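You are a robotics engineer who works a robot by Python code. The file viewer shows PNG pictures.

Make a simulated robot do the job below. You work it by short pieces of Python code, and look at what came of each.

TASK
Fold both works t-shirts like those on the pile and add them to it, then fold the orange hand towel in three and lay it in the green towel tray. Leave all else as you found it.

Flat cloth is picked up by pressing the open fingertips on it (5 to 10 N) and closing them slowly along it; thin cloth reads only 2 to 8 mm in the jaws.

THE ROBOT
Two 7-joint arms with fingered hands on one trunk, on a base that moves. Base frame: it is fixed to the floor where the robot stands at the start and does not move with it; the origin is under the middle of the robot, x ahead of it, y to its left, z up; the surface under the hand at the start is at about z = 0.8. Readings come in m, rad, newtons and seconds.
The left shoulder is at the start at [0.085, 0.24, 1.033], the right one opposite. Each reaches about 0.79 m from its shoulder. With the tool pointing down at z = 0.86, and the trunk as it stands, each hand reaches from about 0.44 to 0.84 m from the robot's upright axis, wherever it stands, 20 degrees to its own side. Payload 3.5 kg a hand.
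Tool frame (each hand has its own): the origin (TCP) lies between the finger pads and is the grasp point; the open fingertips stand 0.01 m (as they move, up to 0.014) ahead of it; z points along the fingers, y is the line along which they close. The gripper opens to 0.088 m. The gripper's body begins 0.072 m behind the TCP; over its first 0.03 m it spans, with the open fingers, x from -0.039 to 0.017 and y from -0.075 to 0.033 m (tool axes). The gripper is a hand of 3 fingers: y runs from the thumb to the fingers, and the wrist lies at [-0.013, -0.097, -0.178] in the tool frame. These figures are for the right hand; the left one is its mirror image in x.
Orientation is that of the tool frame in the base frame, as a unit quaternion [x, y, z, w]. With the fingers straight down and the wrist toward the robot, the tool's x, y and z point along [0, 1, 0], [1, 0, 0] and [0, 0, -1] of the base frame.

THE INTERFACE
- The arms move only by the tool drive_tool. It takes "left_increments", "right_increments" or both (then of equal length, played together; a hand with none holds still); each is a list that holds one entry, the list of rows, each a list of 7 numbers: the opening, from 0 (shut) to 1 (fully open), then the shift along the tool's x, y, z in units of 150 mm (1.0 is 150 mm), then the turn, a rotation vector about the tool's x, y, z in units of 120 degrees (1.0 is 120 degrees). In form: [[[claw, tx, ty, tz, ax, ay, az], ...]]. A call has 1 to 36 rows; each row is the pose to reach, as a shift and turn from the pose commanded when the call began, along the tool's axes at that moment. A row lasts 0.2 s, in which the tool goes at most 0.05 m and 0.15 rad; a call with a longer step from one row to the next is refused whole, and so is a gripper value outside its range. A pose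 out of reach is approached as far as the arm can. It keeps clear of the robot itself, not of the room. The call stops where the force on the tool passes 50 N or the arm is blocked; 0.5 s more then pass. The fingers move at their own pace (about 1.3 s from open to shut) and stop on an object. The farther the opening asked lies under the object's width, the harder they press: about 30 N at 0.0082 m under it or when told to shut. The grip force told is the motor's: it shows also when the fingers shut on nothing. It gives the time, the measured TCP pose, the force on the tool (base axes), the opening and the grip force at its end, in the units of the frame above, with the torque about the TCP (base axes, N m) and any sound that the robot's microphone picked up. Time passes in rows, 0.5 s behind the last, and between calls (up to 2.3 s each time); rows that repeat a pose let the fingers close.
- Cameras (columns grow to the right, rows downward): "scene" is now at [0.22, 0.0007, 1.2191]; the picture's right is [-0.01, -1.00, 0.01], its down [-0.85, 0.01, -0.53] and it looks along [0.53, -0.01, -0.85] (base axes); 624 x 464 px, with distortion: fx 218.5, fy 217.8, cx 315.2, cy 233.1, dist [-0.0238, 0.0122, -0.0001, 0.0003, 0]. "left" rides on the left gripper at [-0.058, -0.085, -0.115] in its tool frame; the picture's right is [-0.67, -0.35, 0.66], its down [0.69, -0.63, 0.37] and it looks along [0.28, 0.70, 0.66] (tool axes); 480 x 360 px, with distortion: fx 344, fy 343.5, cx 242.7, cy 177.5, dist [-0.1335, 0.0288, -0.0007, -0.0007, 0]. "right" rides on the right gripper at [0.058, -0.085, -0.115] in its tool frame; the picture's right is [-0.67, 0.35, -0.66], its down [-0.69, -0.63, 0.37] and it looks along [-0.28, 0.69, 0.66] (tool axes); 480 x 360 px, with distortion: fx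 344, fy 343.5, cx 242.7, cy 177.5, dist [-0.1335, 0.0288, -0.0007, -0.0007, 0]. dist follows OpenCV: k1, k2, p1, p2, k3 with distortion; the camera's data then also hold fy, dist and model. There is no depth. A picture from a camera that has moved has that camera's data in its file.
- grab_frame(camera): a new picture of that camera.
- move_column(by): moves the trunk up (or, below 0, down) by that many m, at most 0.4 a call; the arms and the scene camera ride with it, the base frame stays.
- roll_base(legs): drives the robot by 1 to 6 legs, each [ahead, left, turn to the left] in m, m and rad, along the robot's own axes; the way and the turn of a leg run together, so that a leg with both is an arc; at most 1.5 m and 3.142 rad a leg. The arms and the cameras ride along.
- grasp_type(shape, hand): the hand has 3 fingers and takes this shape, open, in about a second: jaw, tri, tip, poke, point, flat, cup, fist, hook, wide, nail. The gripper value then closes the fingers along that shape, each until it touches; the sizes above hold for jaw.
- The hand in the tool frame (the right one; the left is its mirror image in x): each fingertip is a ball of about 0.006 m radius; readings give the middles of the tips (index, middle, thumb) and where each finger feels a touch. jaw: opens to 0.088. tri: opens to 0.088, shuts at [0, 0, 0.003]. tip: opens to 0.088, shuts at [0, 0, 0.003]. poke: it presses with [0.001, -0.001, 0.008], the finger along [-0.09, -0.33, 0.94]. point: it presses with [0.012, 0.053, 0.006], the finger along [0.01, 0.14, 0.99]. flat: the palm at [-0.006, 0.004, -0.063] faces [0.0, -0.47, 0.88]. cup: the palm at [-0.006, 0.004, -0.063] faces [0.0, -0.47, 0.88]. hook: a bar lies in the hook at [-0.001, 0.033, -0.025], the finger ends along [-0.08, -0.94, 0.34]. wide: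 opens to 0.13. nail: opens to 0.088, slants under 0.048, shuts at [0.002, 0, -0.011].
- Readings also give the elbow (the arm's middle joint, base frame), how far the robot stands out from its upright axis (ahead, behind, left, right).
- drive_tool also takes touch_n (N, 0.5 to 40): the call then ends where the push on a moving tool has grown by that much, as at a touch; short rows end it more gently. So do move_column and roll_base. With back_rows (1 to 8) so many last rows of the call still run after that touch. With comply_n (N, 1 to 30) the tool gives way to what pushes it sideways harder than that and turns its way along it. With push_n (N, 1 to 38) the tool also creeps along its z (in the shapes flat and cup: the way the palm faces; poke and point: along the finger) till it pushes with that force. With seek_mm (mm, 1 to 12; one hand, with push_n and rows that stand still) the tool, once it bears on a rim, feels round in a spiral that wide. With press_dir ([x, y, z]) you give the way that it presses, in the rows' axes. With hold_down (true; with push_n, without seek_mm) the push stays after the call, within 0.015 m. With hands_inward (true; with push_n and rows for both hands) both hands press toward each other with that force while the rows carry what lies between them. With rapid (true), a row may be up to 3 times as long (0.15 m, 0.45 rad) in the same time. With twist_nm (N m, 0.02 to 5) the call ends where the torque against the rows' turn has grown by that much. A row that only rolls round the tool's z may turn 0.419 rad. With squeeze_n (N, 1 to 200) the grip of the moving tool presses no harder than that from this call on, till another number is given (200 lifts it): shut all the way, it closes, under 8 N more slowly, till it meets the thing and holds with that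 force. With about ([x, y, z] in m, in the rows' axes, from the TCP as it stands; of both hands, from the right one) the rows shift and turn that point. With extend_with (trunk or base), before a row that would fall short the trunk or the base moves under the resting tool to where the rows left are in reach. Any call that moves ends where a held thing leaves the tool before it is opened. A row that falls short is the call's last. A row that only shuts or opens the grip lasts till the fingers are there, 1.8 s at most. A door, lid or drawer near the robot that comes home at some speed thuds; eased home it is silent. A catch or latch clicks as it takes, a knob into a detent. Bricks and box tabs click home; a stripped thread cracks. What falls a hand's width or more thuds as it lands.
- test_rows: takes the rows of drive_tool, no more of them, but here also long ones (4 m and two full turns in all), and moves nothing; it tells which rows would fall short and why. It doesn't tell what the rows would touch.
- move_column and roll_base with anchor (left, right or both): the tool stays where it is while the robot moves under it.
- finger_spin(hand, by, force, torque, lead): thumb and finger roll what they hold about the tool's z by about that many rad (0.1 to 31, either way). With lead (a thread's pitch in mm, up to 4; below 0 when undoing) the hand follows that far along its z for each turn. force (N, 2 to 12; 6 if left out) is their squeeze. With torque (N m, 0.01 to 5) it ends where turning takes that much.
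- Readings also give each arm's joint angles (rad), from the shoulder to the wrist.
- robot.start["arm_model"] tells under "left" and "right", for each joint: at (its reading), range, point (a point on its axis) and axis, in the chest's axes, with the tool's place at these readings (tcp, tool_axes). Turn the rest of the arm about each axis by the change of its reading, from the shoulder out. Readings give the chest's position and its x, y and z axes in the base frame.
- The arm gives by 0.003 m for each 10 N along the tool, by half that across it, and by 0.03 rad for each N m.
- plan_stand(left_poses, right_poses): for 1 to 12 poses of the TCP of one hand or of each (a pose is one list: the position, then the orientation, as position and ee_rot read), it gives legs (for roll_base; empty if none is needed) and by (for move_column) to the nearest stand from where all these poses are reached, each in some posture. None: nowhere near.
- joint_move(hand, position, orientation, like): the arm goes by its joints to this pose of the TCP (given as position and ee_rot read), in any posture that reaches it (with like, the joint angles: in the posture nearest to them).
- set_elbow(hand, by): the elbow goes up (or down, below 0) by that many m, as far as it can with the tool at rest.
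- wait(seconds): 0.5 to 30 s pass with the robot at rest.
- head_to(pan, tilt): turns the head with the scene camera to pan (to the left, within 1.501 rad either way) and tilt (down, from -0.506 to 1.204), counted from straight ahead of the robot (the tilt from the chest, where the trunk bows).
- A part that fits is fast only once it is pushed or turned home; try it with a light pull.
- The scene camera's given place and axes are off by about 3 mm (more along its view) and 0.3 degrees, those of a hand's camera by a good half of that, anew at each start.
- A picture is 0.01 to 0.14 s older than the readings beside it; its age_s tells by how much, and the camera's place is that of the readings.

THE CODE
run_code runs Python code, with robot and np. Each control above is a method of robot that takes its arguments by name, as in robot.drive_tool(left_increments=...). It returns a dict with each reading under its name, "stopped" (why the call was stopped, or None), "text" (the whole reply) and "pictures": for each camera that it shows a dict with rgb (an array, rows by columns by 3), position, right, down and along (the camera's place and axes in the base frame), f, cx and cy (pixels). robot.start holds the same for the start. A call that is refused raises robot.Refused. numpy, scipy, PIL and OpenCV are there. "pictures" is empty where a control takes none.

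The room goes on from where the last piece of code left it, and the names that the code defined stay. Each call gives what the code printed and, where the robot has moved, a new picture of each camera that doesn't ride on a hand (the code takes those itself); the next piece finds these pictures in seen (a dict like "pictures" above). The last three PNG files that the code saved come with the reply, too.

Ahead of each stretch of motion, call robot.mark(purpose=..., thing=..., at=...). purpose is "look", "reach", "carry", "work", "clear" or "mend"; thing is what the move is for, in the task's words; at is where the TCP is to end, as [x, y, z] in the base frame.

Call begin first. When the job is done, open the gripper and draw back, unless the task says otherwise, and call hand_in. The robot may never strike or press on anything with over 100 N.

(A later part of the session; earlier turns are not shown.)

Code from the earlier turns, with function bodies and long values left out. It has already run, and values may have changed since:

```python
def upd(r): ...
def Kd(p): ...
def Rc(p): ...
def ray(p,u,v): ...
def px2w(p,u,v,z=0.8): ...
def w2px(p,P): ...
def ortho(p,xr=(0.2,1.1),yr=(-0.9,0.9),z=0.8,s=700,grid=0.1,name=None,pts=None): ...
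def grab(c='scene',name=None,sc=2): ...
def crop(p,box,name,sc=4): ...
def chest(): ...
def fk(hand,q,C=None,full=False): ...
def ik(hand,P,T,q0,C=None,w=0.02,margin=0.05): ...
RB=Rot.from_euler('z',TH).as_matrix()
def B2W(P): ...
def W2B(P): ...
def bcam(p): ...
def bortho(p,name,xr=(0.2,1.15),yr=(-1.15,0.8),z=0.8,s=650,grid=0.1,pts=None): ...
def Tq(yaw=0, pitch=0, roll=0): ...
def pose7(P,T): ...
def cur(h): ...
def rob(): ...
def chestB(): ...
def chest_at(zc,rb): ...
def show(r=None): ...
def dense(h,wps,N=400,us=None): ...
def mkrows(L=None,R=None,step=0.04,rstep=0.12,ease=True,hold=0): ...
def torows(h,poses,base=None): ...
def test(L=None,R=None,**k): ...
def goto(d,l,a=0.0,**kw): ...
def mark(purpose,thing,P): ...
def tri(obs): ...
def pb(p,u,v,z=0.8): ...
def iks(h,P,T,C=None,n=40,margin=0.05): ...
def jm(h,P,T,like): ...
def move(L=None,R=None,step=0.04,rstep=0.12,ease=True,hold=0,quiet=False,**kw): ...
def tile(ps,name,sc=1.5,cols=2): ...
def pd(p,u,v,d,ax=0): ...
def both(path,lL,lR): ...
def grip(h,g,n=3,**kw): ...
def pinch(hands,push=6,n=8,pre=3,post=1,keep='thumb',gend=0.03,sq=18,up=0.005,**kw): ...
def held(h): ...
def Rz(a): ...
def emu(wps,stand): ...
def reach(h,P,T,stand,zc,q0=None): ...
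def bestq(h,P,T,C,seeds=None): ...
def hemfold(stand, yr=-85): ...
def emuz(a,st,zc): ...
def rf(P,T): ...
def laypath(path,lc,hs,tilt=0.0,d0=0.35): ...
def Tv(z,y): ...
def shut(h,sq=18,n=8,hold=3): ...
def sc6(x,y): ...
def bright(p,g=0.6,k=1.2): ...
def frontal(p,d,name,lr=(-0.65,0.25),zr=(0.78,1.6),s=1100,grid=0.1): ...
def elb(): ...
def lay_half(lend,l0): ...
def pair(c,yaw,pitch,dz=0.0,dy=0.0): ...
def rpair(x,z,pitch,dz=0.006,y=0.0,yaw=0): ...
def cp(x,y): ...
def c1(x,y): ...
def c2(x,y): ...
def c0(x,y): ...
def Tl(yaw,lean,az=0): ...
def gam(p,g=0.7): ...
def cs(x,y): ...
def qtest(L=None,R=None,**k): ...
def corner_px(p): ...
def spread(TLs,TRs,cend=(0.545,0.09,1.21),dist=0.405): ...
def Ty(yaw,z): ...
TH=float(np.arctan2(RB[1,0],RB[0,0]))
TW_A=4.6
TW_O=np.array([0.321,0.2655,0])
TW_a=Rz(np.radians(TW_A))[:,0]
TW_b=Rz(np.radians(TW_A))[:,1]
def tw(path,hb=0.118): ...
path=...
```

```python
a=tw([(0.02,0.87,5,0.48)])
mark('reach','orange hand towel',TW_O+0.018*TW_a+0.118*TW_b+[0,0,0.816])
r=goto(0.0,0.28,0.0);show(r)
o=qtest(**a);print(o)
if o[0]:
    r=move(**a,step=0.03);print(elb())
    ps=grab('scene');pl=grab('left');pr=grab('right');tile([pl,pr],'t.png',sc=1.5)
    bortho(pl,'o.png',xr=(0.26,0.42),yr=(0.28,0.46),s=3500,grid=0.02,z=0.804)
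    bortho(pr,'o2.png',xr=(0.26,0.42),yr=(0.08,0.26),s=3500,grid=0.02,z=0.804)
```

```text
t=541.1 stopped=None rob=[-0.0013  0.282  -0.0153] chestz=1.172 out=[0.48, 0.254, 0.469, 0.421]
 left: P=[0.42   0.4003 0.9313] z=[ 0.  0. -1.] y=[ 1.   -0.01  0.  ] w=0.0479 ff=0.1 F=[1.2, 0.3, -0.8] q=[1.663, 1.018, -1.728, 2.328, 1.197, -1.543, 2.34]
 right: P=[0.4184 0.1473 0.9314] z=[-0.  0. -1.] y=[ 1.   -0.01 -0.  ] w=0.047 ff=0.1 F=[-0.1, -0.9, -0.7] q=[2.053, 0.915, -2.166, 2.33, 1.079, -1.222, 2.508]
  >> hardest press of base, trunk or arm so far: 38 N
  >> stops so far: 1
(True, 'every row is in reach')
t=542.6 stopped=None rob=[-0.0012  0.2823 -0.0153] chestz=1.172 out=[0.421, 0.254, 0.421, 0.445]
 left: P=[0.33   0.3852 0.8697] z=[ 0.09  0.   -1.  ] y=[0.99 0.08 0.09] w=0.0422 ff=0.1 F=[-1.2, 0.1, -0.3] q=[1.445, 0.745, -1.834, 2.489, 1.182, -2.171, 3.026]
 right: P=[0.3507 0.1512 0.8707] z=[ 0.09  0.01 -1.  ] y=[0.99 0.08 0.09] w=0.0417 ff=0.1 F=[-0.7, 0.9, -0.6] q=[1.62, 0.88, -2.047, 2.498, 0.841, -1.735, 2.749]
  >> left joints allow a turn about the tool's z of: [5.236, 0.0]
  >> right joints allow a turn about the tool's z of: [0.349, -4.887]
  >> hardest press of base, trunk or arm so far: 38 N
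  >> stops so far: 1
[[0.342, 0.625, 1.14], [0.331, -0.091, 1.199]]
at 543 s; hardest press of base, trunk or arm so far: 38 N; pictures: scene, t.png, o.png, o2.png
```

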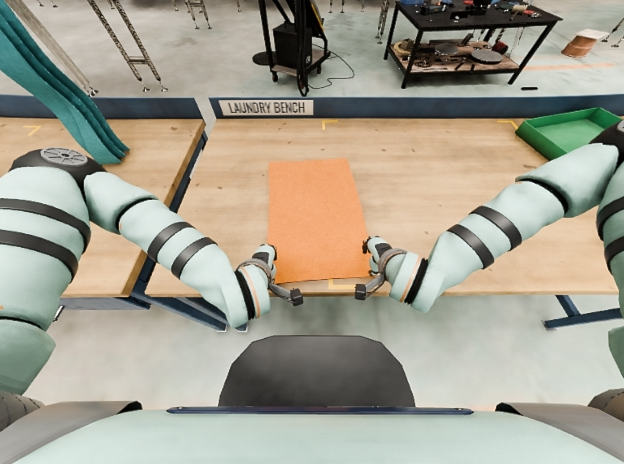

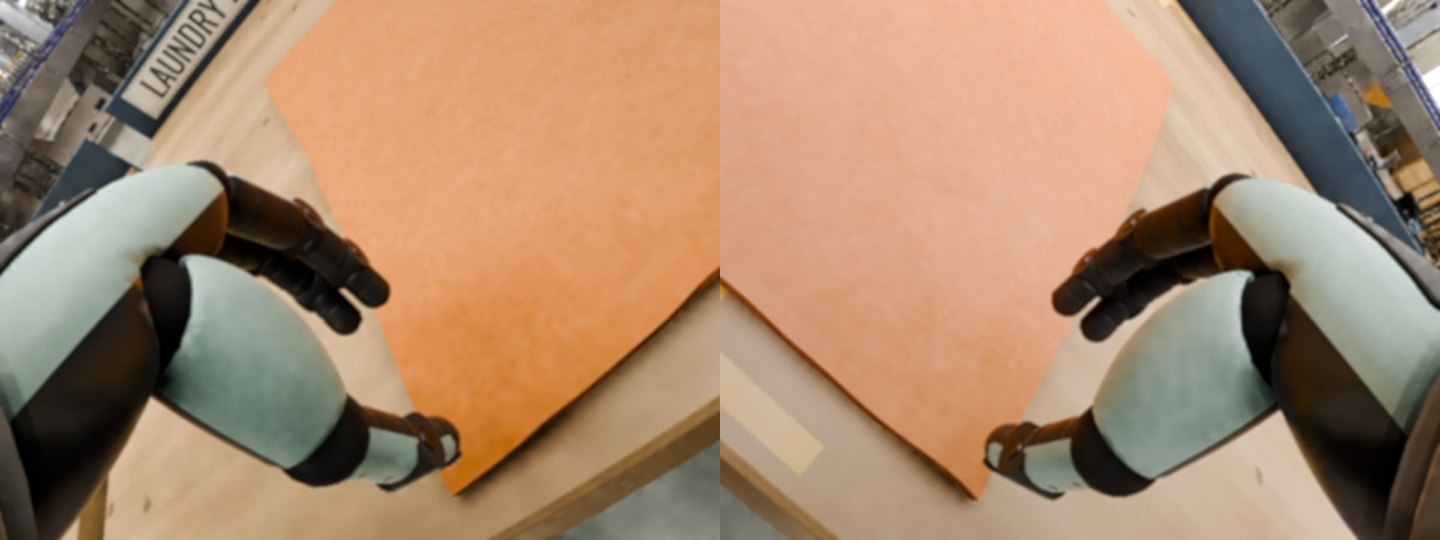

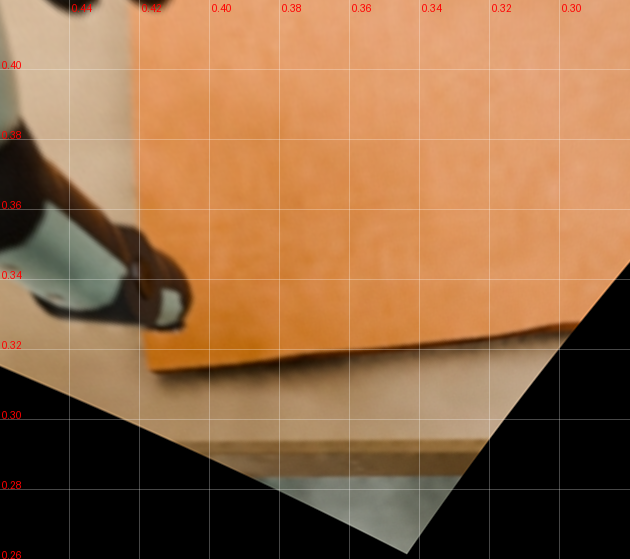

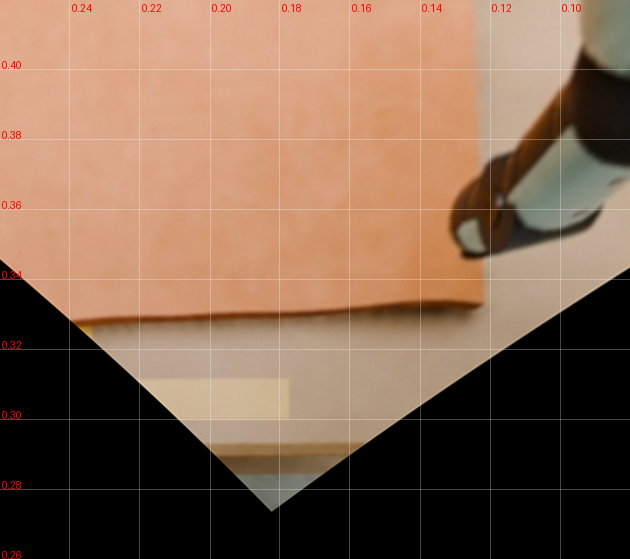

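```python
L=[([0.333,0.385,0.84],Tq(2,5),0.48),([0.333,0.385,0.8155],Tq(2,5),0.48)]
R=[([0.349,0.152,0.84],Tq(3,5),0.48),([0.349,0.152,0.8155],Tq(3,5),0.48)]
o=qtest(L=L,R=R);print(o)
if o[0]:
    r=move(L=L,R=R,step=0.022)
    if not r['bad']:
        mark('work','orange hand towel',[0.355,0.385,0.813])
        r=pinch(['left','right'],push=6,n=8,pre=3,keep='fingers',sq=18)
        print(held('left'));print(held('right'));print(elb())
    pl=grab('left');pr=grab('right');tile([pl,pr],'t.png',sc=1.5)
```

```text
(True, 'every row is in reach')
t=543.9 stopped=None rob=[-0.0012  0.2823 -0.0153] chestz=1.172 out=[0.406, 0.254, 0.445, 0.457]
 left: P=[0.3351 0.3861 0.8163] z=[ 0.09  0.01 -1.  ] y=[1.   0.03 0.09] w=0.0422 ff=0.1 F=[0.2, 0.3, 0.3] q=[1.169, 0.759, -1.766, 2.358, 0.881, -2.073, 2.754]
 right: P=[0.348  0.1539 0.8166] z=[ 0.08  0.01 -1.  ] y=[1.   0.05 0.08] w=0.0417 ff=0.1 F=[-1.5, 0.0, 0.2] q=[1.347, 0.843, -1.948, 2.363, 0.733, -1.787, 2.681]
  >> left joints allow a turn about the tool's z of: [4.538, -1.047]
  >> right joints allow a turn about the tool's z of: [0.349, -4.887]
  >> hardest press of base, trunk or arm so far: 38 N
  >> stops so far: 1
closed: [('left', 0.0102, 17.8, [-0.8, -1.4, 6.5], array([0.3535, 0.3868, 0.8115])), ('right', 0.008, 18.2, [-2.4, 0.5, 7.2], array([0.3673, 0.1538, 0.8099]))] None
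left: w=0.0102 ff=17.8 gap=0.0144 tips=[[-0.0049, 0.0094, 0.0026], [0.0093, 0.0092, 0.0015], [-0.0008, -0.0051, -0.0001]]
right: w=0.008 ff=18.2 gap=0.0123 tips=[[0.0059, 0.0079, 0.003], [-0.0095, 0.0059, 0.0014], [0.0006, -0.0054, -0.0001]]
[[0.313, 0.655, 1.079], [0.319, -0.104, 1.126]]
at 547 s; hardest press of base, trunk or arm so far: 38 N; pictures: scene, t.png
```

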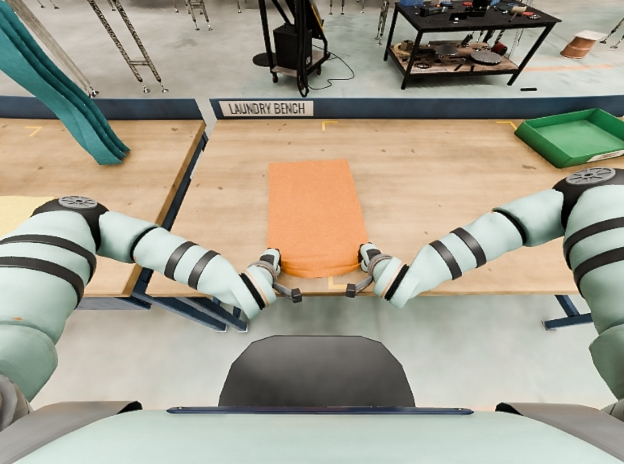

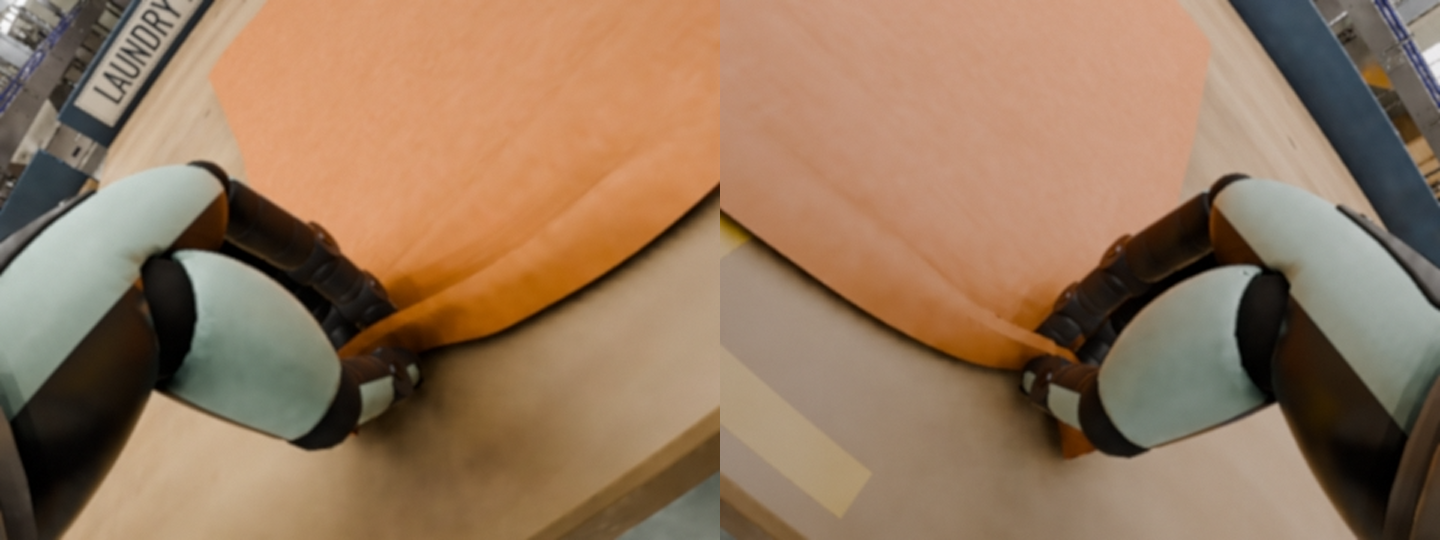

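```python
a=tw([(0.058,0.85,3),(0.10,0.888,0),(0.16,0.895,-5),(0.22,0.868,-10),(0.258,0.832,-14)],hb=0.1175)
o=qtest(**a);print(o)
if o[0]:
    mark('work','orange hand towel',a['L'][-1][0])
    r=move(**a,step=0.025);print(elb());print(held('left'));print(held('right'))
    ps=grab('scene','s.png',2);pl=grab('left');pr=grab('right');tile([pl,pr],'t.png',sc=1.5)
    bortho(ps,'o.png',xr=(0.25,0.9),yr=(-0.05,0.6),s=1400,grid=0.05,z=0.808)
```

```text
(True, 'every row is in reach')
t=550.3 stopped=None rob=[-0.0012  0.2823 -0.0153] chestz=1.173 out=[0.646, 0.254, 0.412, 0.382]
 left: P=[0.5687 0.4033 0.8278] z=[-0.24 -0.02 -0.97] y=[ 0.97  0.08 -0.24] w=0.0061 ff=18.4 F=[-0.2, -0.7, 1.1] q=[1.342, 0.7, -1.44, 1.382, 1.393, -1.283, 1.569]
 right: P=[0.5874 0.1697 0.8289] z=[-0.24 -0.02 -0.97] y=[ 0.97  0.08 -0.24] w=0.0013 ff=18.2 F=[0.3, 1.4, -0.6] q=[1.559, 0.627, -1.78, 1.244, 1.583, -0.951, 1.302]
  >> left joints allow a turn about the tool's z of: [1.571, -1.222]
  >> right joints allow a turn about the tool's z of: [1.222, -1.222]
  >> hardest press of base, trunk or arm so far: 38 N
  >> stops so far: 1
[[0.34, 0.62, 1.119], [0.354, -0.026, 1.165]]
left: w=0.0061 ff=18.4 gap=0.0146 tips=[[-0.0071, 0.0084, 0.0034], [0.0083, 0.0077, 0.0025], [-0.0012, -0.0065, 0.0013]]
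right: w=0.0013 ff=18.2 gap=0.0112 tips=[[0.0029, 0.0077, 0.0034], [-0.0088, 0.0054, 0.002], [0.0005, -0.0047, 0.0014]]
at 550 s; hardest press of base, trunk or arm so far: 38 N; pictures: scene, s.png, t.png, o.png
```

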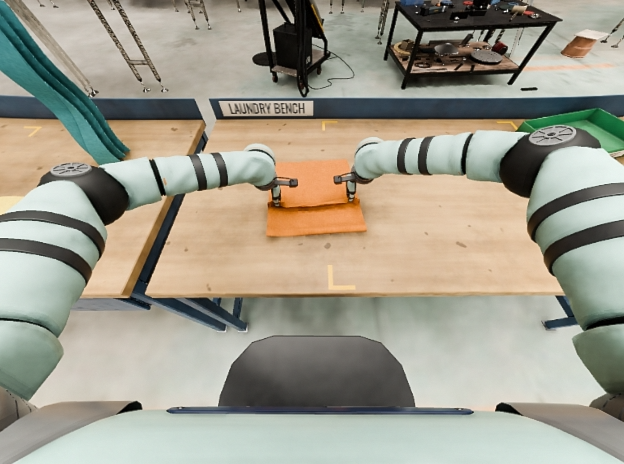

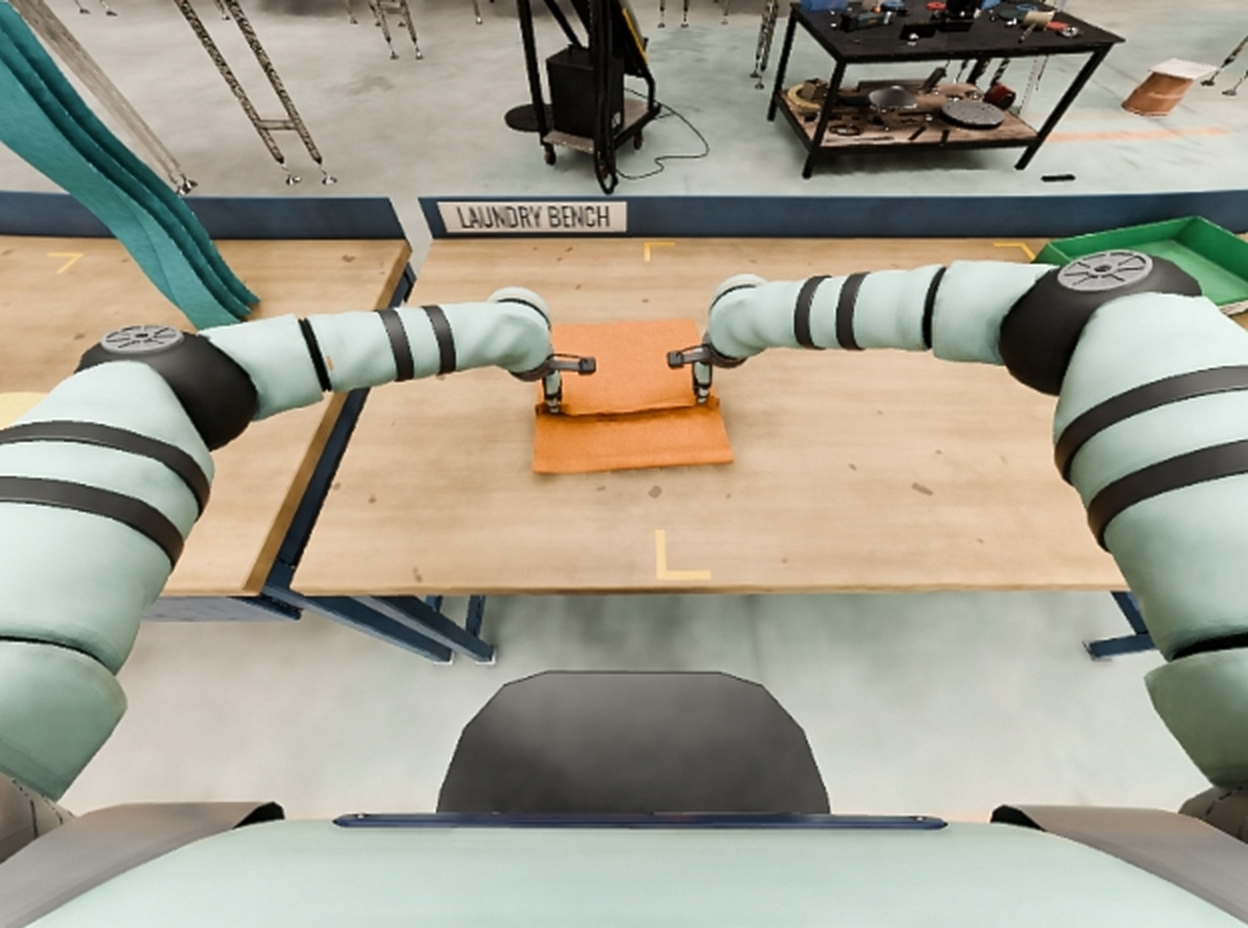

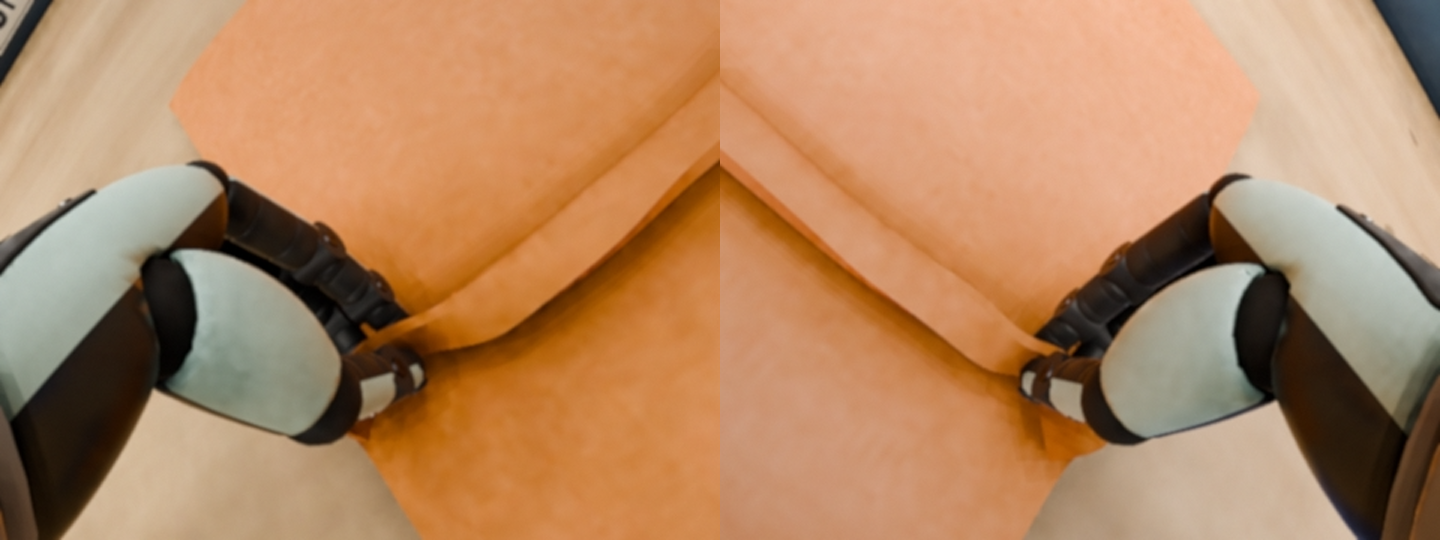

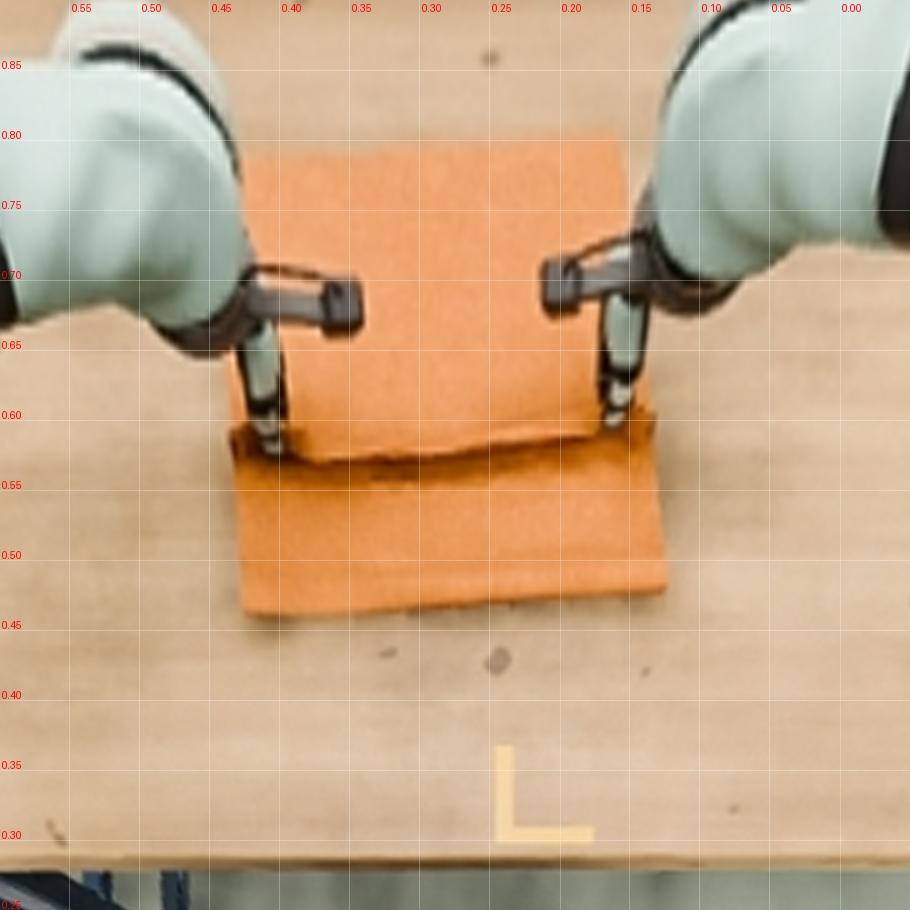

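```python
a=tw([(0.255,0.827,-8,0.36),(0.285,0.8215,0,0.36),(0.335,0.821,4,0.36),(0.36,0.86,5,0.4),(0.385,0.955,5,0.48)],hb=0.1175)
o=qtest(**a);print(o)
if o[0]:
    grip(['left','right'],0.36,n=3)
    r=move(**a,step=0.022);print(elb())
    ps=grab('scene','s.png',2);pl=grab('left');pr=grab('right');tile([pl,pr],'t.png',sc=1.5)
    bortho(ps,'o.png',xr=(0.25,0.9),yr=(-0.05,0.6),s=1400,grid=0.05,z=0.808)
```

```text
(True, 'every row is in reach')
t=555.7 stopped=None rob=[-0.0012  0.2823 -0.0153] chestz=1.171 out=[0.774, 0.254, 0.384, 0.343]
 left: P=[0.6946 0.4133 0.9556] z=[ 0.08  0.   -1.  ] y=[0.99 0.09 0.08] w=0.0416 ff=0.0 F=[0.4, 0.6, -0.8] q=[1.527, 0.663, -1.37, 1.122, 1.276, -1.171, 1.408]
 right: P=[0.7158 0.1802 0.9558] z=[ 0.08  0.01 -1.  ] y=[0.99 0.08 0.08] w=0.0412 ff=0.0 F=[-0.7, -0.2, 0.5] q=[1.682, 0.541, -1.676, 0.901, 1.539, -0.857, 1.098]
  >> left joints allow a turn about the tool's z of: [1.222, -0.873]
  >> right joints allow a turn about the tool's z of: [0.698, -0.698]
  >> hardest press of base, trunk or arm so far: 38 N
  >> stops so far: 1
[[0.356, 0.594, 1.166], [0.361, 0.013, 1.198]]
at 556 s; hardest press of base, trunk or arm so far: 38 N; pictures: scene, s.png, t.png, o.png
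```

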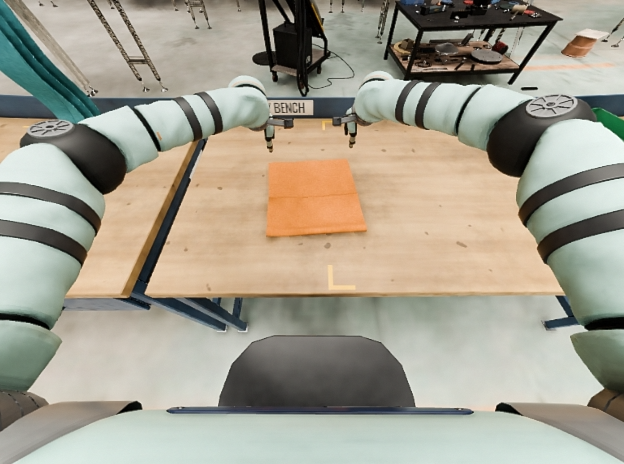

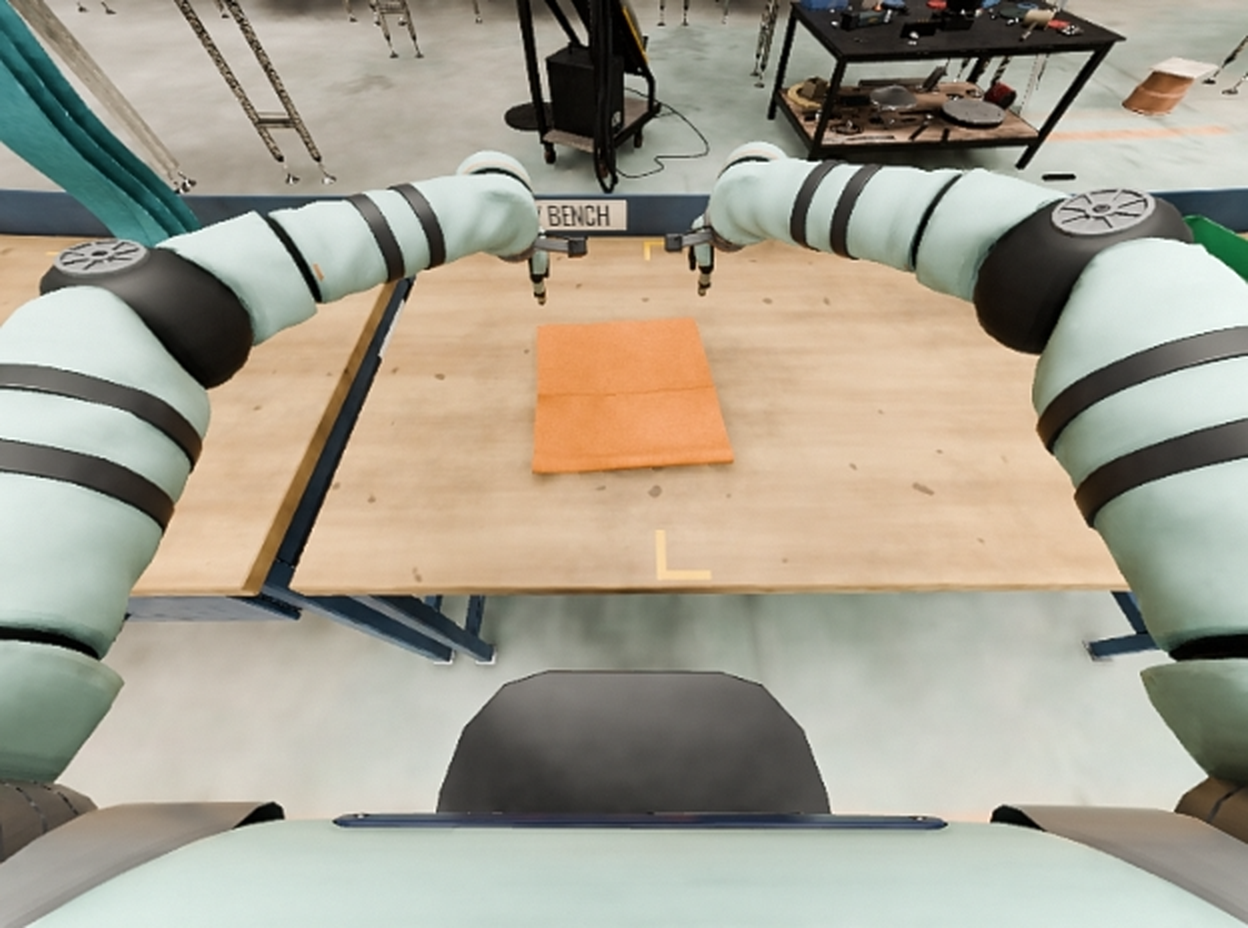

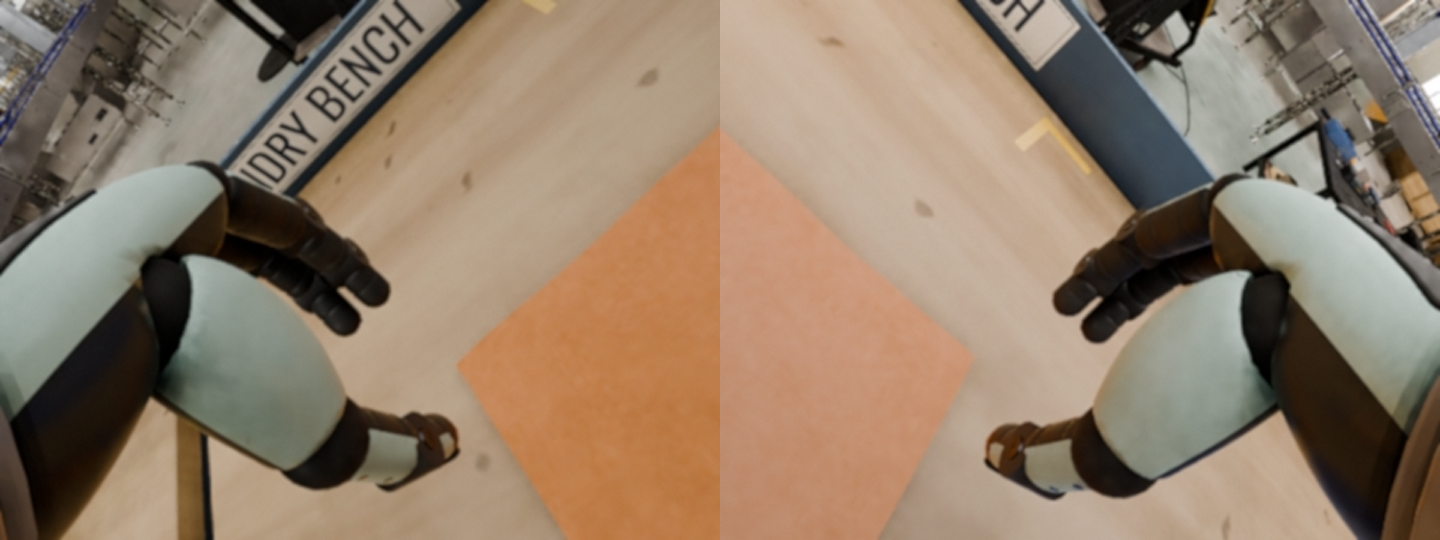

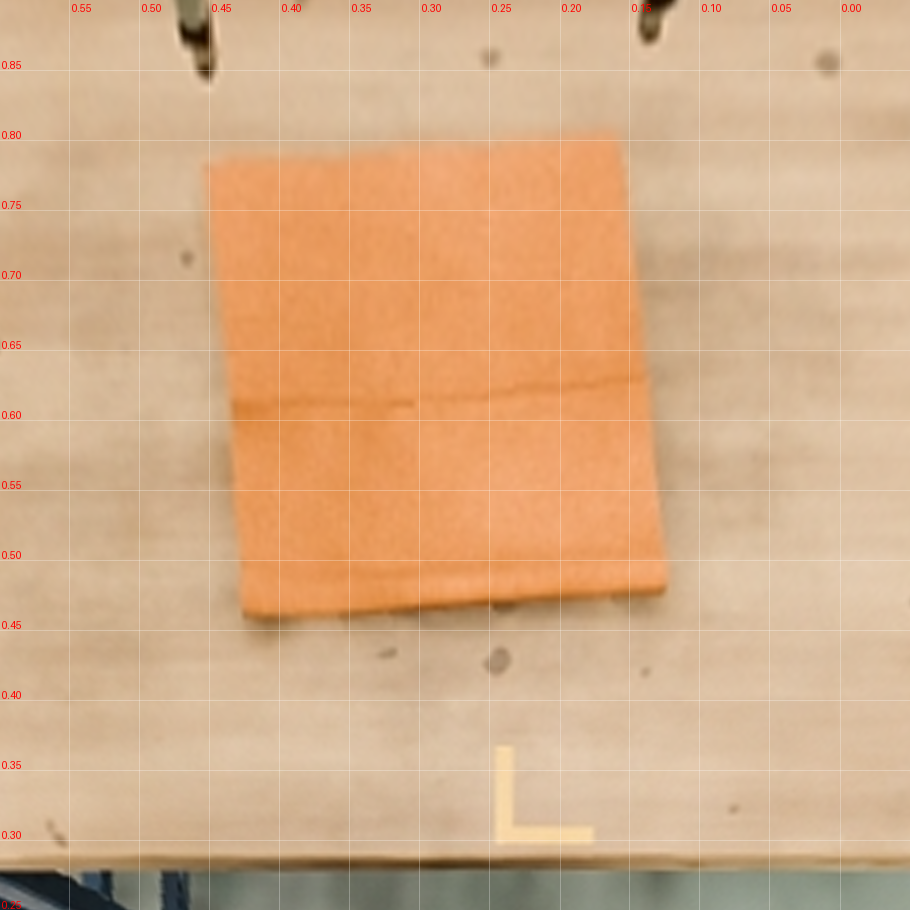

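```python
print(pb(pl,459/1.5,365/1.5,0.804),pb(pr,(973-720)/1.5,358/1.5,0.804))
mark('reach','orange hand towel',[0.77,0.423,0.816])
r=goto(0.042,0.30,0.0);show(r)
if not r['stopped']:
    r=upd(robot.move_column(by=-0.085));show(r);print(elb())
ps=grab('scene');pl=grab('left');pr=grab('right');tile([pl,pr],'t.png',sc=1.5)
bortho(pl,'o.png',xr=(0.70,0.86),yr=(0.32,0.50),s=3500,grid=0.02,z=0.804)
bortho(pr,'o2.png',xr=(0.70,0.86),yr=(0.11,0.29),s=3500,grid=0.02,z=0.804)
```

```text
[0.783  0.4571 0.804 ] [0.8039 0.1636 0.804 ]
t=557.2 stopped=None rob=[0.0401 0.2956 0.0097] chestz=1.172 out=[0.775, 0.264, 0.386, 0.343]
 left: P=[0.7372 0.4434 0.9544] z=[ 0.08  0.   -1.  ] y=[0.99 0.1  0.08] w=0.0416 ff=0.1 F=[-0.1, 0.1, 1.1] q=[1.525, 0.668, -1.372, 1.134, 1.267, -1.171, 1.417]
 right: P=[0.7622 0.2107 0.9536] z=[ 0.08  0.01 -1.  ] y=[0.99 0.1  0.08] w=0.0412 ff=0.1 F=[-1.1, 0.0, 0.0] q=[1.684, 0.543, -1.677, 0.906, 1.538, -0.859, 1.103]
  >> hardest press of base, trunk or arm so far: 38 N
  >> stops so far: 1
t=558.9 stopped=None rob=[0.04   0.2955 0.0097] chestz=1.083 out=[0.772, 0.264, 0.407, 0.382]
 left: P=[0.7348 0.4441 0.8731] z=[ 0.09  0.   -1.  ] y=[0.99 0.1  0.09] w=0.0416 ff=0.0 F=[-0.5, 0.0, 0.1] q=[1.319, 0.646, -0.799, 1.36, 1.063, -1.583, 1.401]
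 right: P=[0.7583 0.2096 0.8728] z=[ 0.09  0.01 -1.  ] y=[0.99 0.1  0.09] w=0.0412 ff=0.0 F=[-0.1, 1.0, -0.2] q=[1.457, 0.616, -0.977, 1.189, 1.15, -1.33, 1.187]
  >> hardest press of base, trunk or arm so far: 38 N
  >> stops so far: 1
[[0.406, 0.635, 0.994], [0.428, -0.004, 1.026]]
at 559 s; hardest press of base, trunk or arm so far: 38 N; pictures: scene, t.png, o.png, o2.png
```

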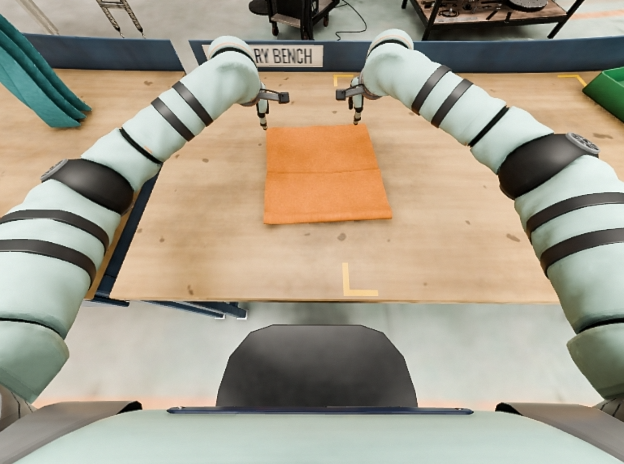

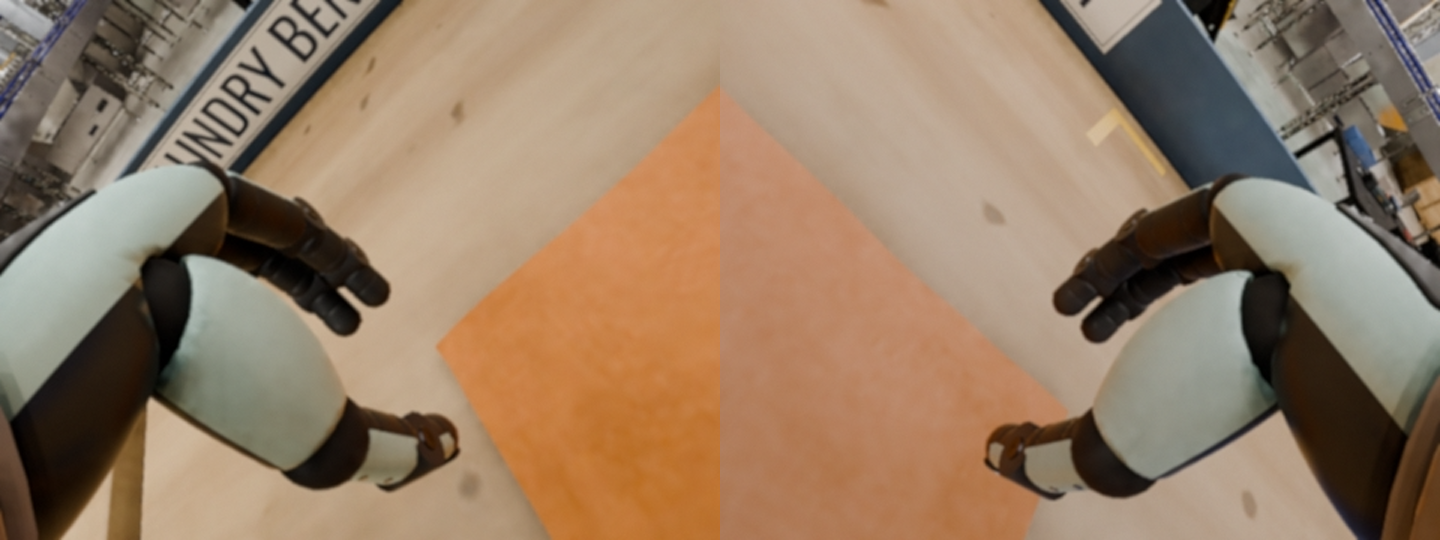

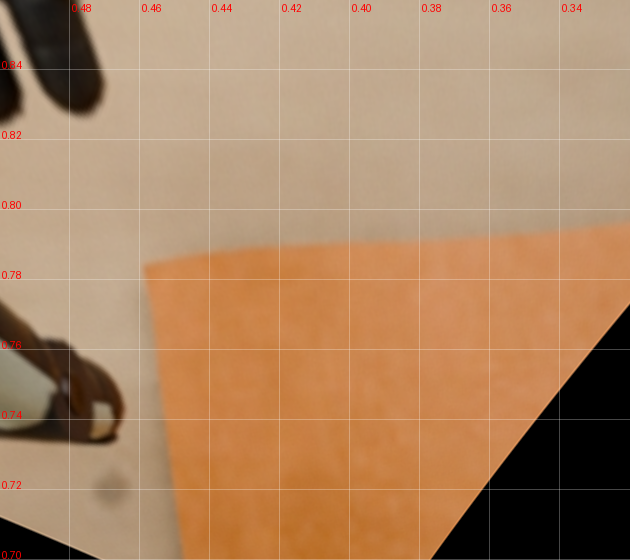

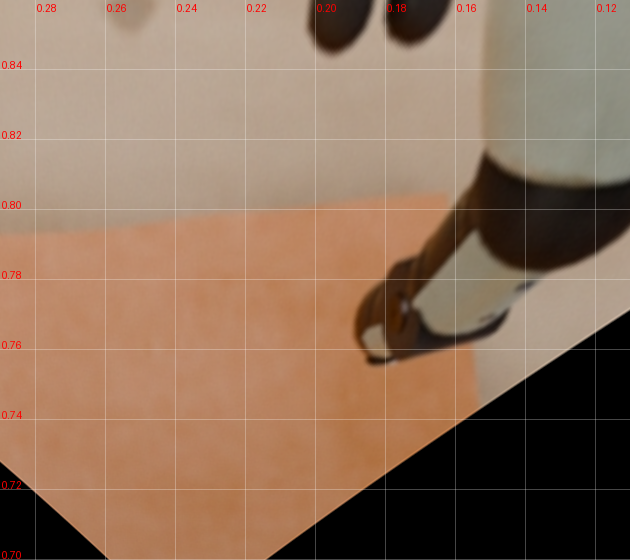

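```python
L=[([0.765,0.426,0.84],Tq(3,1),0.48),([0.769,0.424,0.8155],Tq(3,0),0.48)]
R=[([0.780,0.193,0.84],Tq(4,1),0.48),([0.783,0.191,0.8155],Tq(4,0),0.48)]
o=qtest(L=L,R=R);print(o)
if o[0]:
    r=move(L=L,R=R,step=0.022)
    if not r['bad']:
        mark('work','orange hand towel',[0.75,0.423,0.812])
        r=pinch(['left','right'],push=6,n=8,pre=3,keep='thumb',sq=18)
        print(held('left'));print(held('right'));print(elb())
    pl=grab('left');pr=grab('right');tile([pl,pr],'t.png',sc=1.5)
```

```text
(True, 'every row is in reach')
t=560.8 stopped=None rob=[0.0399 0.2955 0.0097] chestz=1.081 out=[0.799, 0.264, 0.35, 0.344]
 left: P=[0.7711 0.4235 0.8143] z=[ 0.  0. -1.] y=[1.   0.05 0.  ] w=0.0417 ff=0.0 F=[0.3, -0.5, 0.9] q=[1.384, 0.463, -0.84, 0.93, 1.03, -1.333, 1.131]
 right: P=[0.7838 0.1924 0.812 ] z=[-0. -0. -1.] y=[ 1.    0.07 -0.  ] w=0.0418 ff=0.1 F=[-0.3, 0.1, 0.9] q=[1.456, 0.482, -0.979, 0.829, 1.171, -1.18, 0.965]
  >> left joints allow a turn about the tool's z of: [0.873, -0.698]
  >> right joints allow a turn about the tool's z of: [0.698, -0.524]
  >> hardest press of base, trunk or arm so far: 38 N
  >> stops so far: 1
closed: [('left', 0.0104, 17.6, [2.5, -1.3, 8.3], array([0.7505, 0.4228, 0.8119])), ('right', 0.0109, 18.4, [1.4, 1.0, 6.4], array([0.7626, 0.1913, 0.8094]))] None
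left: w=0.0104 ff=17.6 gap=0.0140 tips=[[-0.0037, 0.0119, 0.0029], [0.0095, 0.0094, 0.0023], [-0.0015, -0.0033, -0.0014]]
right: w=0.0109 ff=18.4 gap=0.0132 tips=[[0.0054, 0.011, 0.0031], [-0.0097, 0.0095, 0.0025], [0.0029, -0.003, -0.0015]]
[[0.413, 0.595, 0.982], [0.427, 0.015, 1.001]]
at 564 s; hardest press of base, trunk or arm so far: 38 N; pictures: scene, t.png
```

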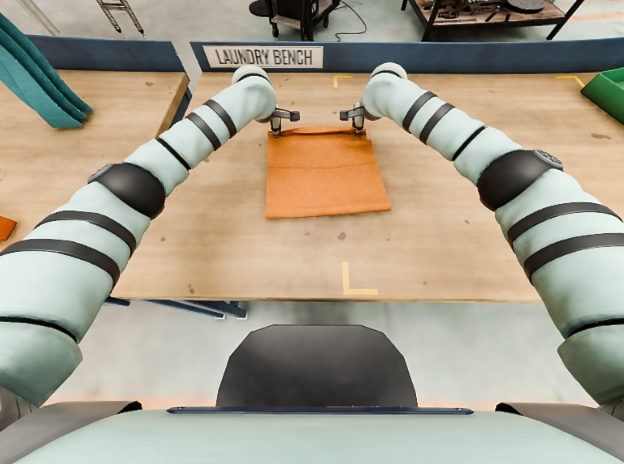

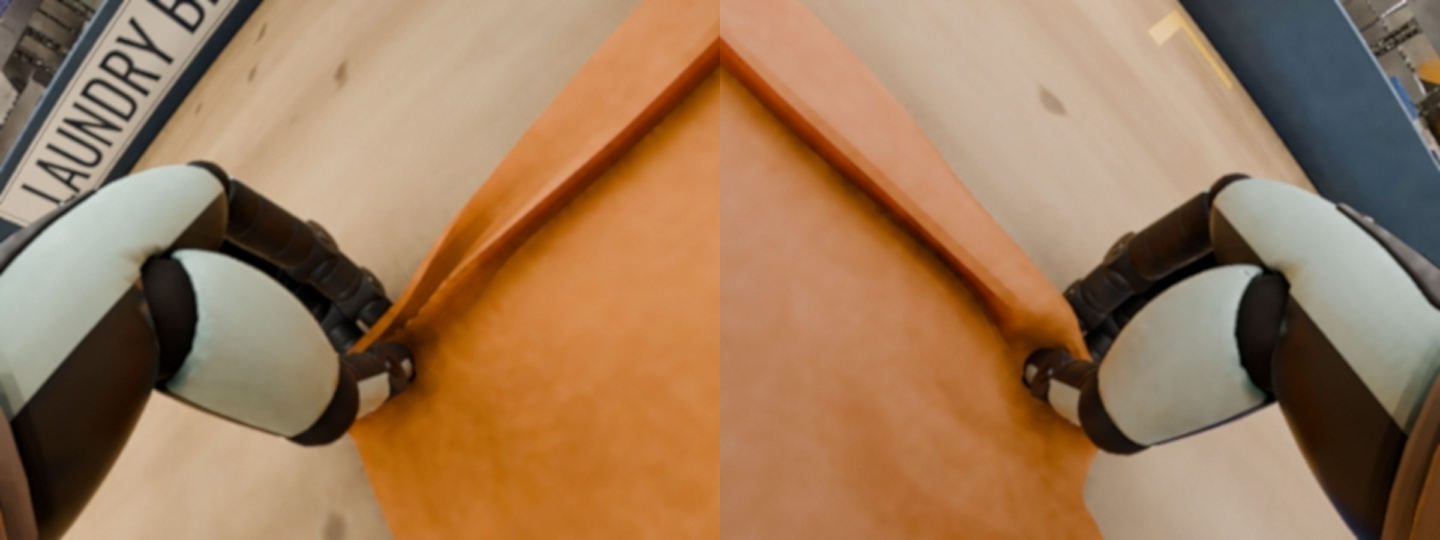

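```python
ps2=grab('scene')
bortho(ps,'o.png',xr=(0.4,0.85),yr=(0.05,0.55),s=1500,grid=0.05,z=0.808)
bortho(ps2,'o2.png',xr=(0.4,0.85),yr=(0.05,0.55),s=1500,grid=0.05,z=0.808)
```

```text
at 564 s; hardest press of base, trunk or arm so far: 38 N; pictures: o.png, o2.png
```

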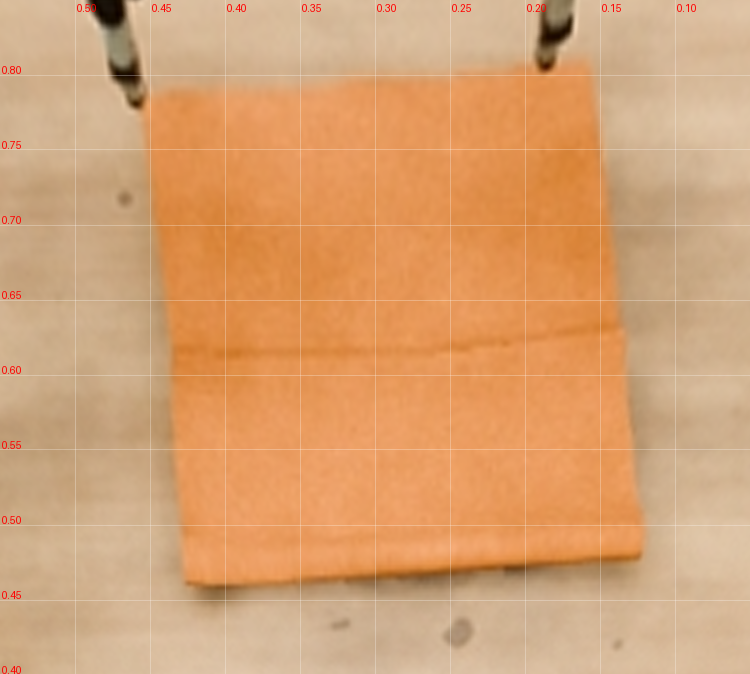

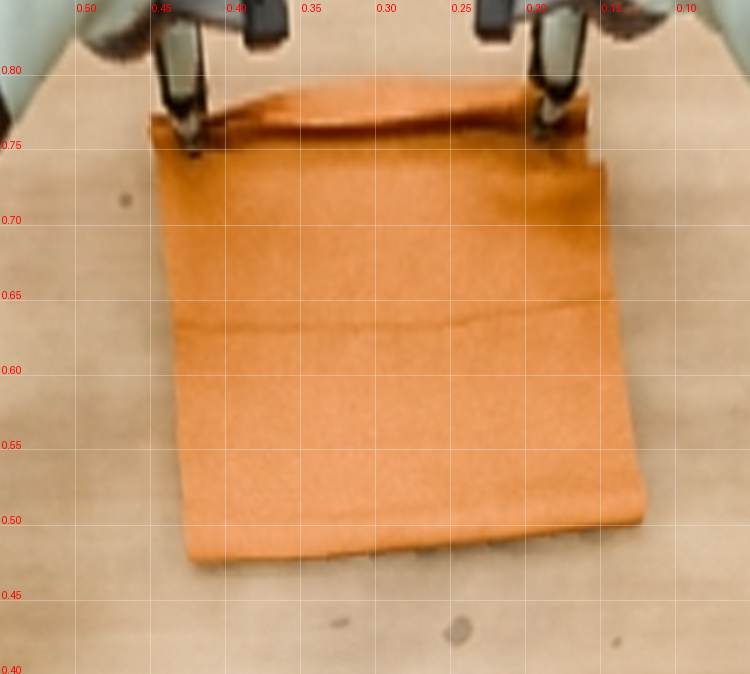

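```python
PLs,PRs=cur('left')[0],cur('right')[0]
PLe=np.array([0.541,0.400,0]);PRe=np.array([0.570,0.166,0])
def arc(items):
    L=[];R=[]
    for f,z,p,*g in items:
        a_=PLs+(PLe-PLs)*f;b_=PRs+(PRe-PRs)*f;a_[2]=z;b_[2]=z
        L.append((a_,Tq(5,p))+tuple(g));R.append((b_,Tq(5,p))+tuple(g))
    return dict(L=L,R=R)
a=arc([(0.07,0.83,1),(0.25,0.84,3)])
o=qtest(**a);print(o)
if o[0]:
    mark('work','orange hand towel',[0.541,0.40,0.836])
    r=move(**a,step=0.022)
    if not r['bad']:
        r=upd(robot.move_column(by=0.055));show(r);print(elb())
        a=arc([(0.5,0.897,8),(0.8,0.872,15),(1.0,0.838,20)])
        o=qtest(**a);print(o)
        if o[0] and not r['stopped']:
            r=move(**a,step=0.022);print(elb())
    print(held('left'));print(held('right'))
    ps=grab('scene','s.png',2);pl=grab('left');pr=grab('right');tile([pl,pr],'t.png',sc=1.5)
    bortho(ps,'o.png',xr=(0.4,0.85),yr=(0.05,0.55),s=1500,grid=0.05,z=0.812)
```

```text
(True, 'every row is in reach')
t=565.7 stopped=None rob=[0.0399 0.2955 0.0097] chestz=1.083 out=[0.718, 0.264, 0.401, 0.422]
 left: P=[0.6986 0.4165 0.8352] z=[ 0.04  0.01 -1.  ] y=[0.99 0.09 0.04] w=0.0089 ff=18.0 F=[-0.4, -0.4, 0.1] q=[1.234, 0.602, -0.808, 1.471, 1.038, -1.679, 1.515]
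 right: P=[0.7164 0.1848 0.8373] z=[ 0.05 -0.   -1.  ] y=[1.   0.08 0.05] w=0.01 ff=17.8 F=[-0.6, 0.6, 0.9] q=[1.321, 0.719, -0.96, 1.424, 1.129, -1.407, 1.311]
  >> left joints allow a turn about the tool's z of: [1.745, -1.396]
  >> right joints allow a turn about the tool's z of: [1.571, -1.571]
  >> hardest press of base, trunk or arm so far: 38 N
  >> stops so far: 1
t=566.9 stopped=None rob=[0.0398 0.2955 0.0097] chestz=1.141 out=[0.719, 0.264, 0.35, 0.39]
 left: P=[0.6974 0.4164 0.8897] z=[ 0.05  0.01 -1.  ] y=[0.99 0.09 0.05] w=0.0087 ff=18.1 F=[0.4, 0.0, -1.4] q=[1.056, 0.346, -0.48, 1.325, 0.787, -1.705, 1.243]
 right: P=[0.7147 0.1843 0.89  ] z=[ 0.05  0.   -1.  ] y=[1.   0.09 0.05] w=0.01 ff=18.4 F=[0.4, 0.0, 0.9] q=[1.14, 0.511, -0.667, 1.267, 0.974, -1.47, 1.093]
  >> hardest press of base, trunk or arm so far: 38 N
  >> stops so far: 1
[[0.364, 0.578, 0.983], [0.381, -0.008, 1.016]]
(True, 'every row is in reach')
t=570.4 stopped=None rob=[0.0399 0.2955 0.0097] chestz=1.141 out=[0.566, 0.264, 0.399, 0.472]
 left: P=[0.5411 0.4002 0.8394] z=[ 0.34  0.04 -0.94] y=[0.94 0.08 0.34] w=0.0087 ff=17.7 F=[1.1, -0.8, 0.6] q=[0.555, 0.424, -0.728, 2.039, 0.298, -1.778, 1.564]
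 right: P=[0.5736 0.167  0.8388] z=[ 0.34  0.03 -0.94] y=[0.94 0.08 0.34] w=0.0099 ff=18.1 F=[-0.7, 1.7, 0.4] q=[0.616, 0.696, -0.735, 2.028, 0.433, -1.457, 1.456]
  >> left joints allow a turn about the tool's z of: [5.76, -0.873]
  >> right joints allow a turn about the tool's z of: [1.396, -1.047]
  >> hardest press of base, trunk or arm so far: 38 N
  >> stops so far: 1
[[0.244, 0.633, 0.887], [0.264, -0.096, 0.933]]
left: w=0.0087 ff=17.7 gap=0.0124 tips=[[-0.0058, 0.0126, 0.0026], [0.0095, 0.0098, 0.0031], [-0.0013, -0.0012, -0.0013]]
right: w=0.0099 ff=18.1 gap=0.0124 tips=[[0.003, 0.0095, 0.0024], [-0.0087, 0.0101, 0.0013], [0.0021, -0.0026, -0.0003]]
at 570 s; hardest press of base, trunk or arm so far: 38 N; pictures: scene, s.png, t.png, o.png
```

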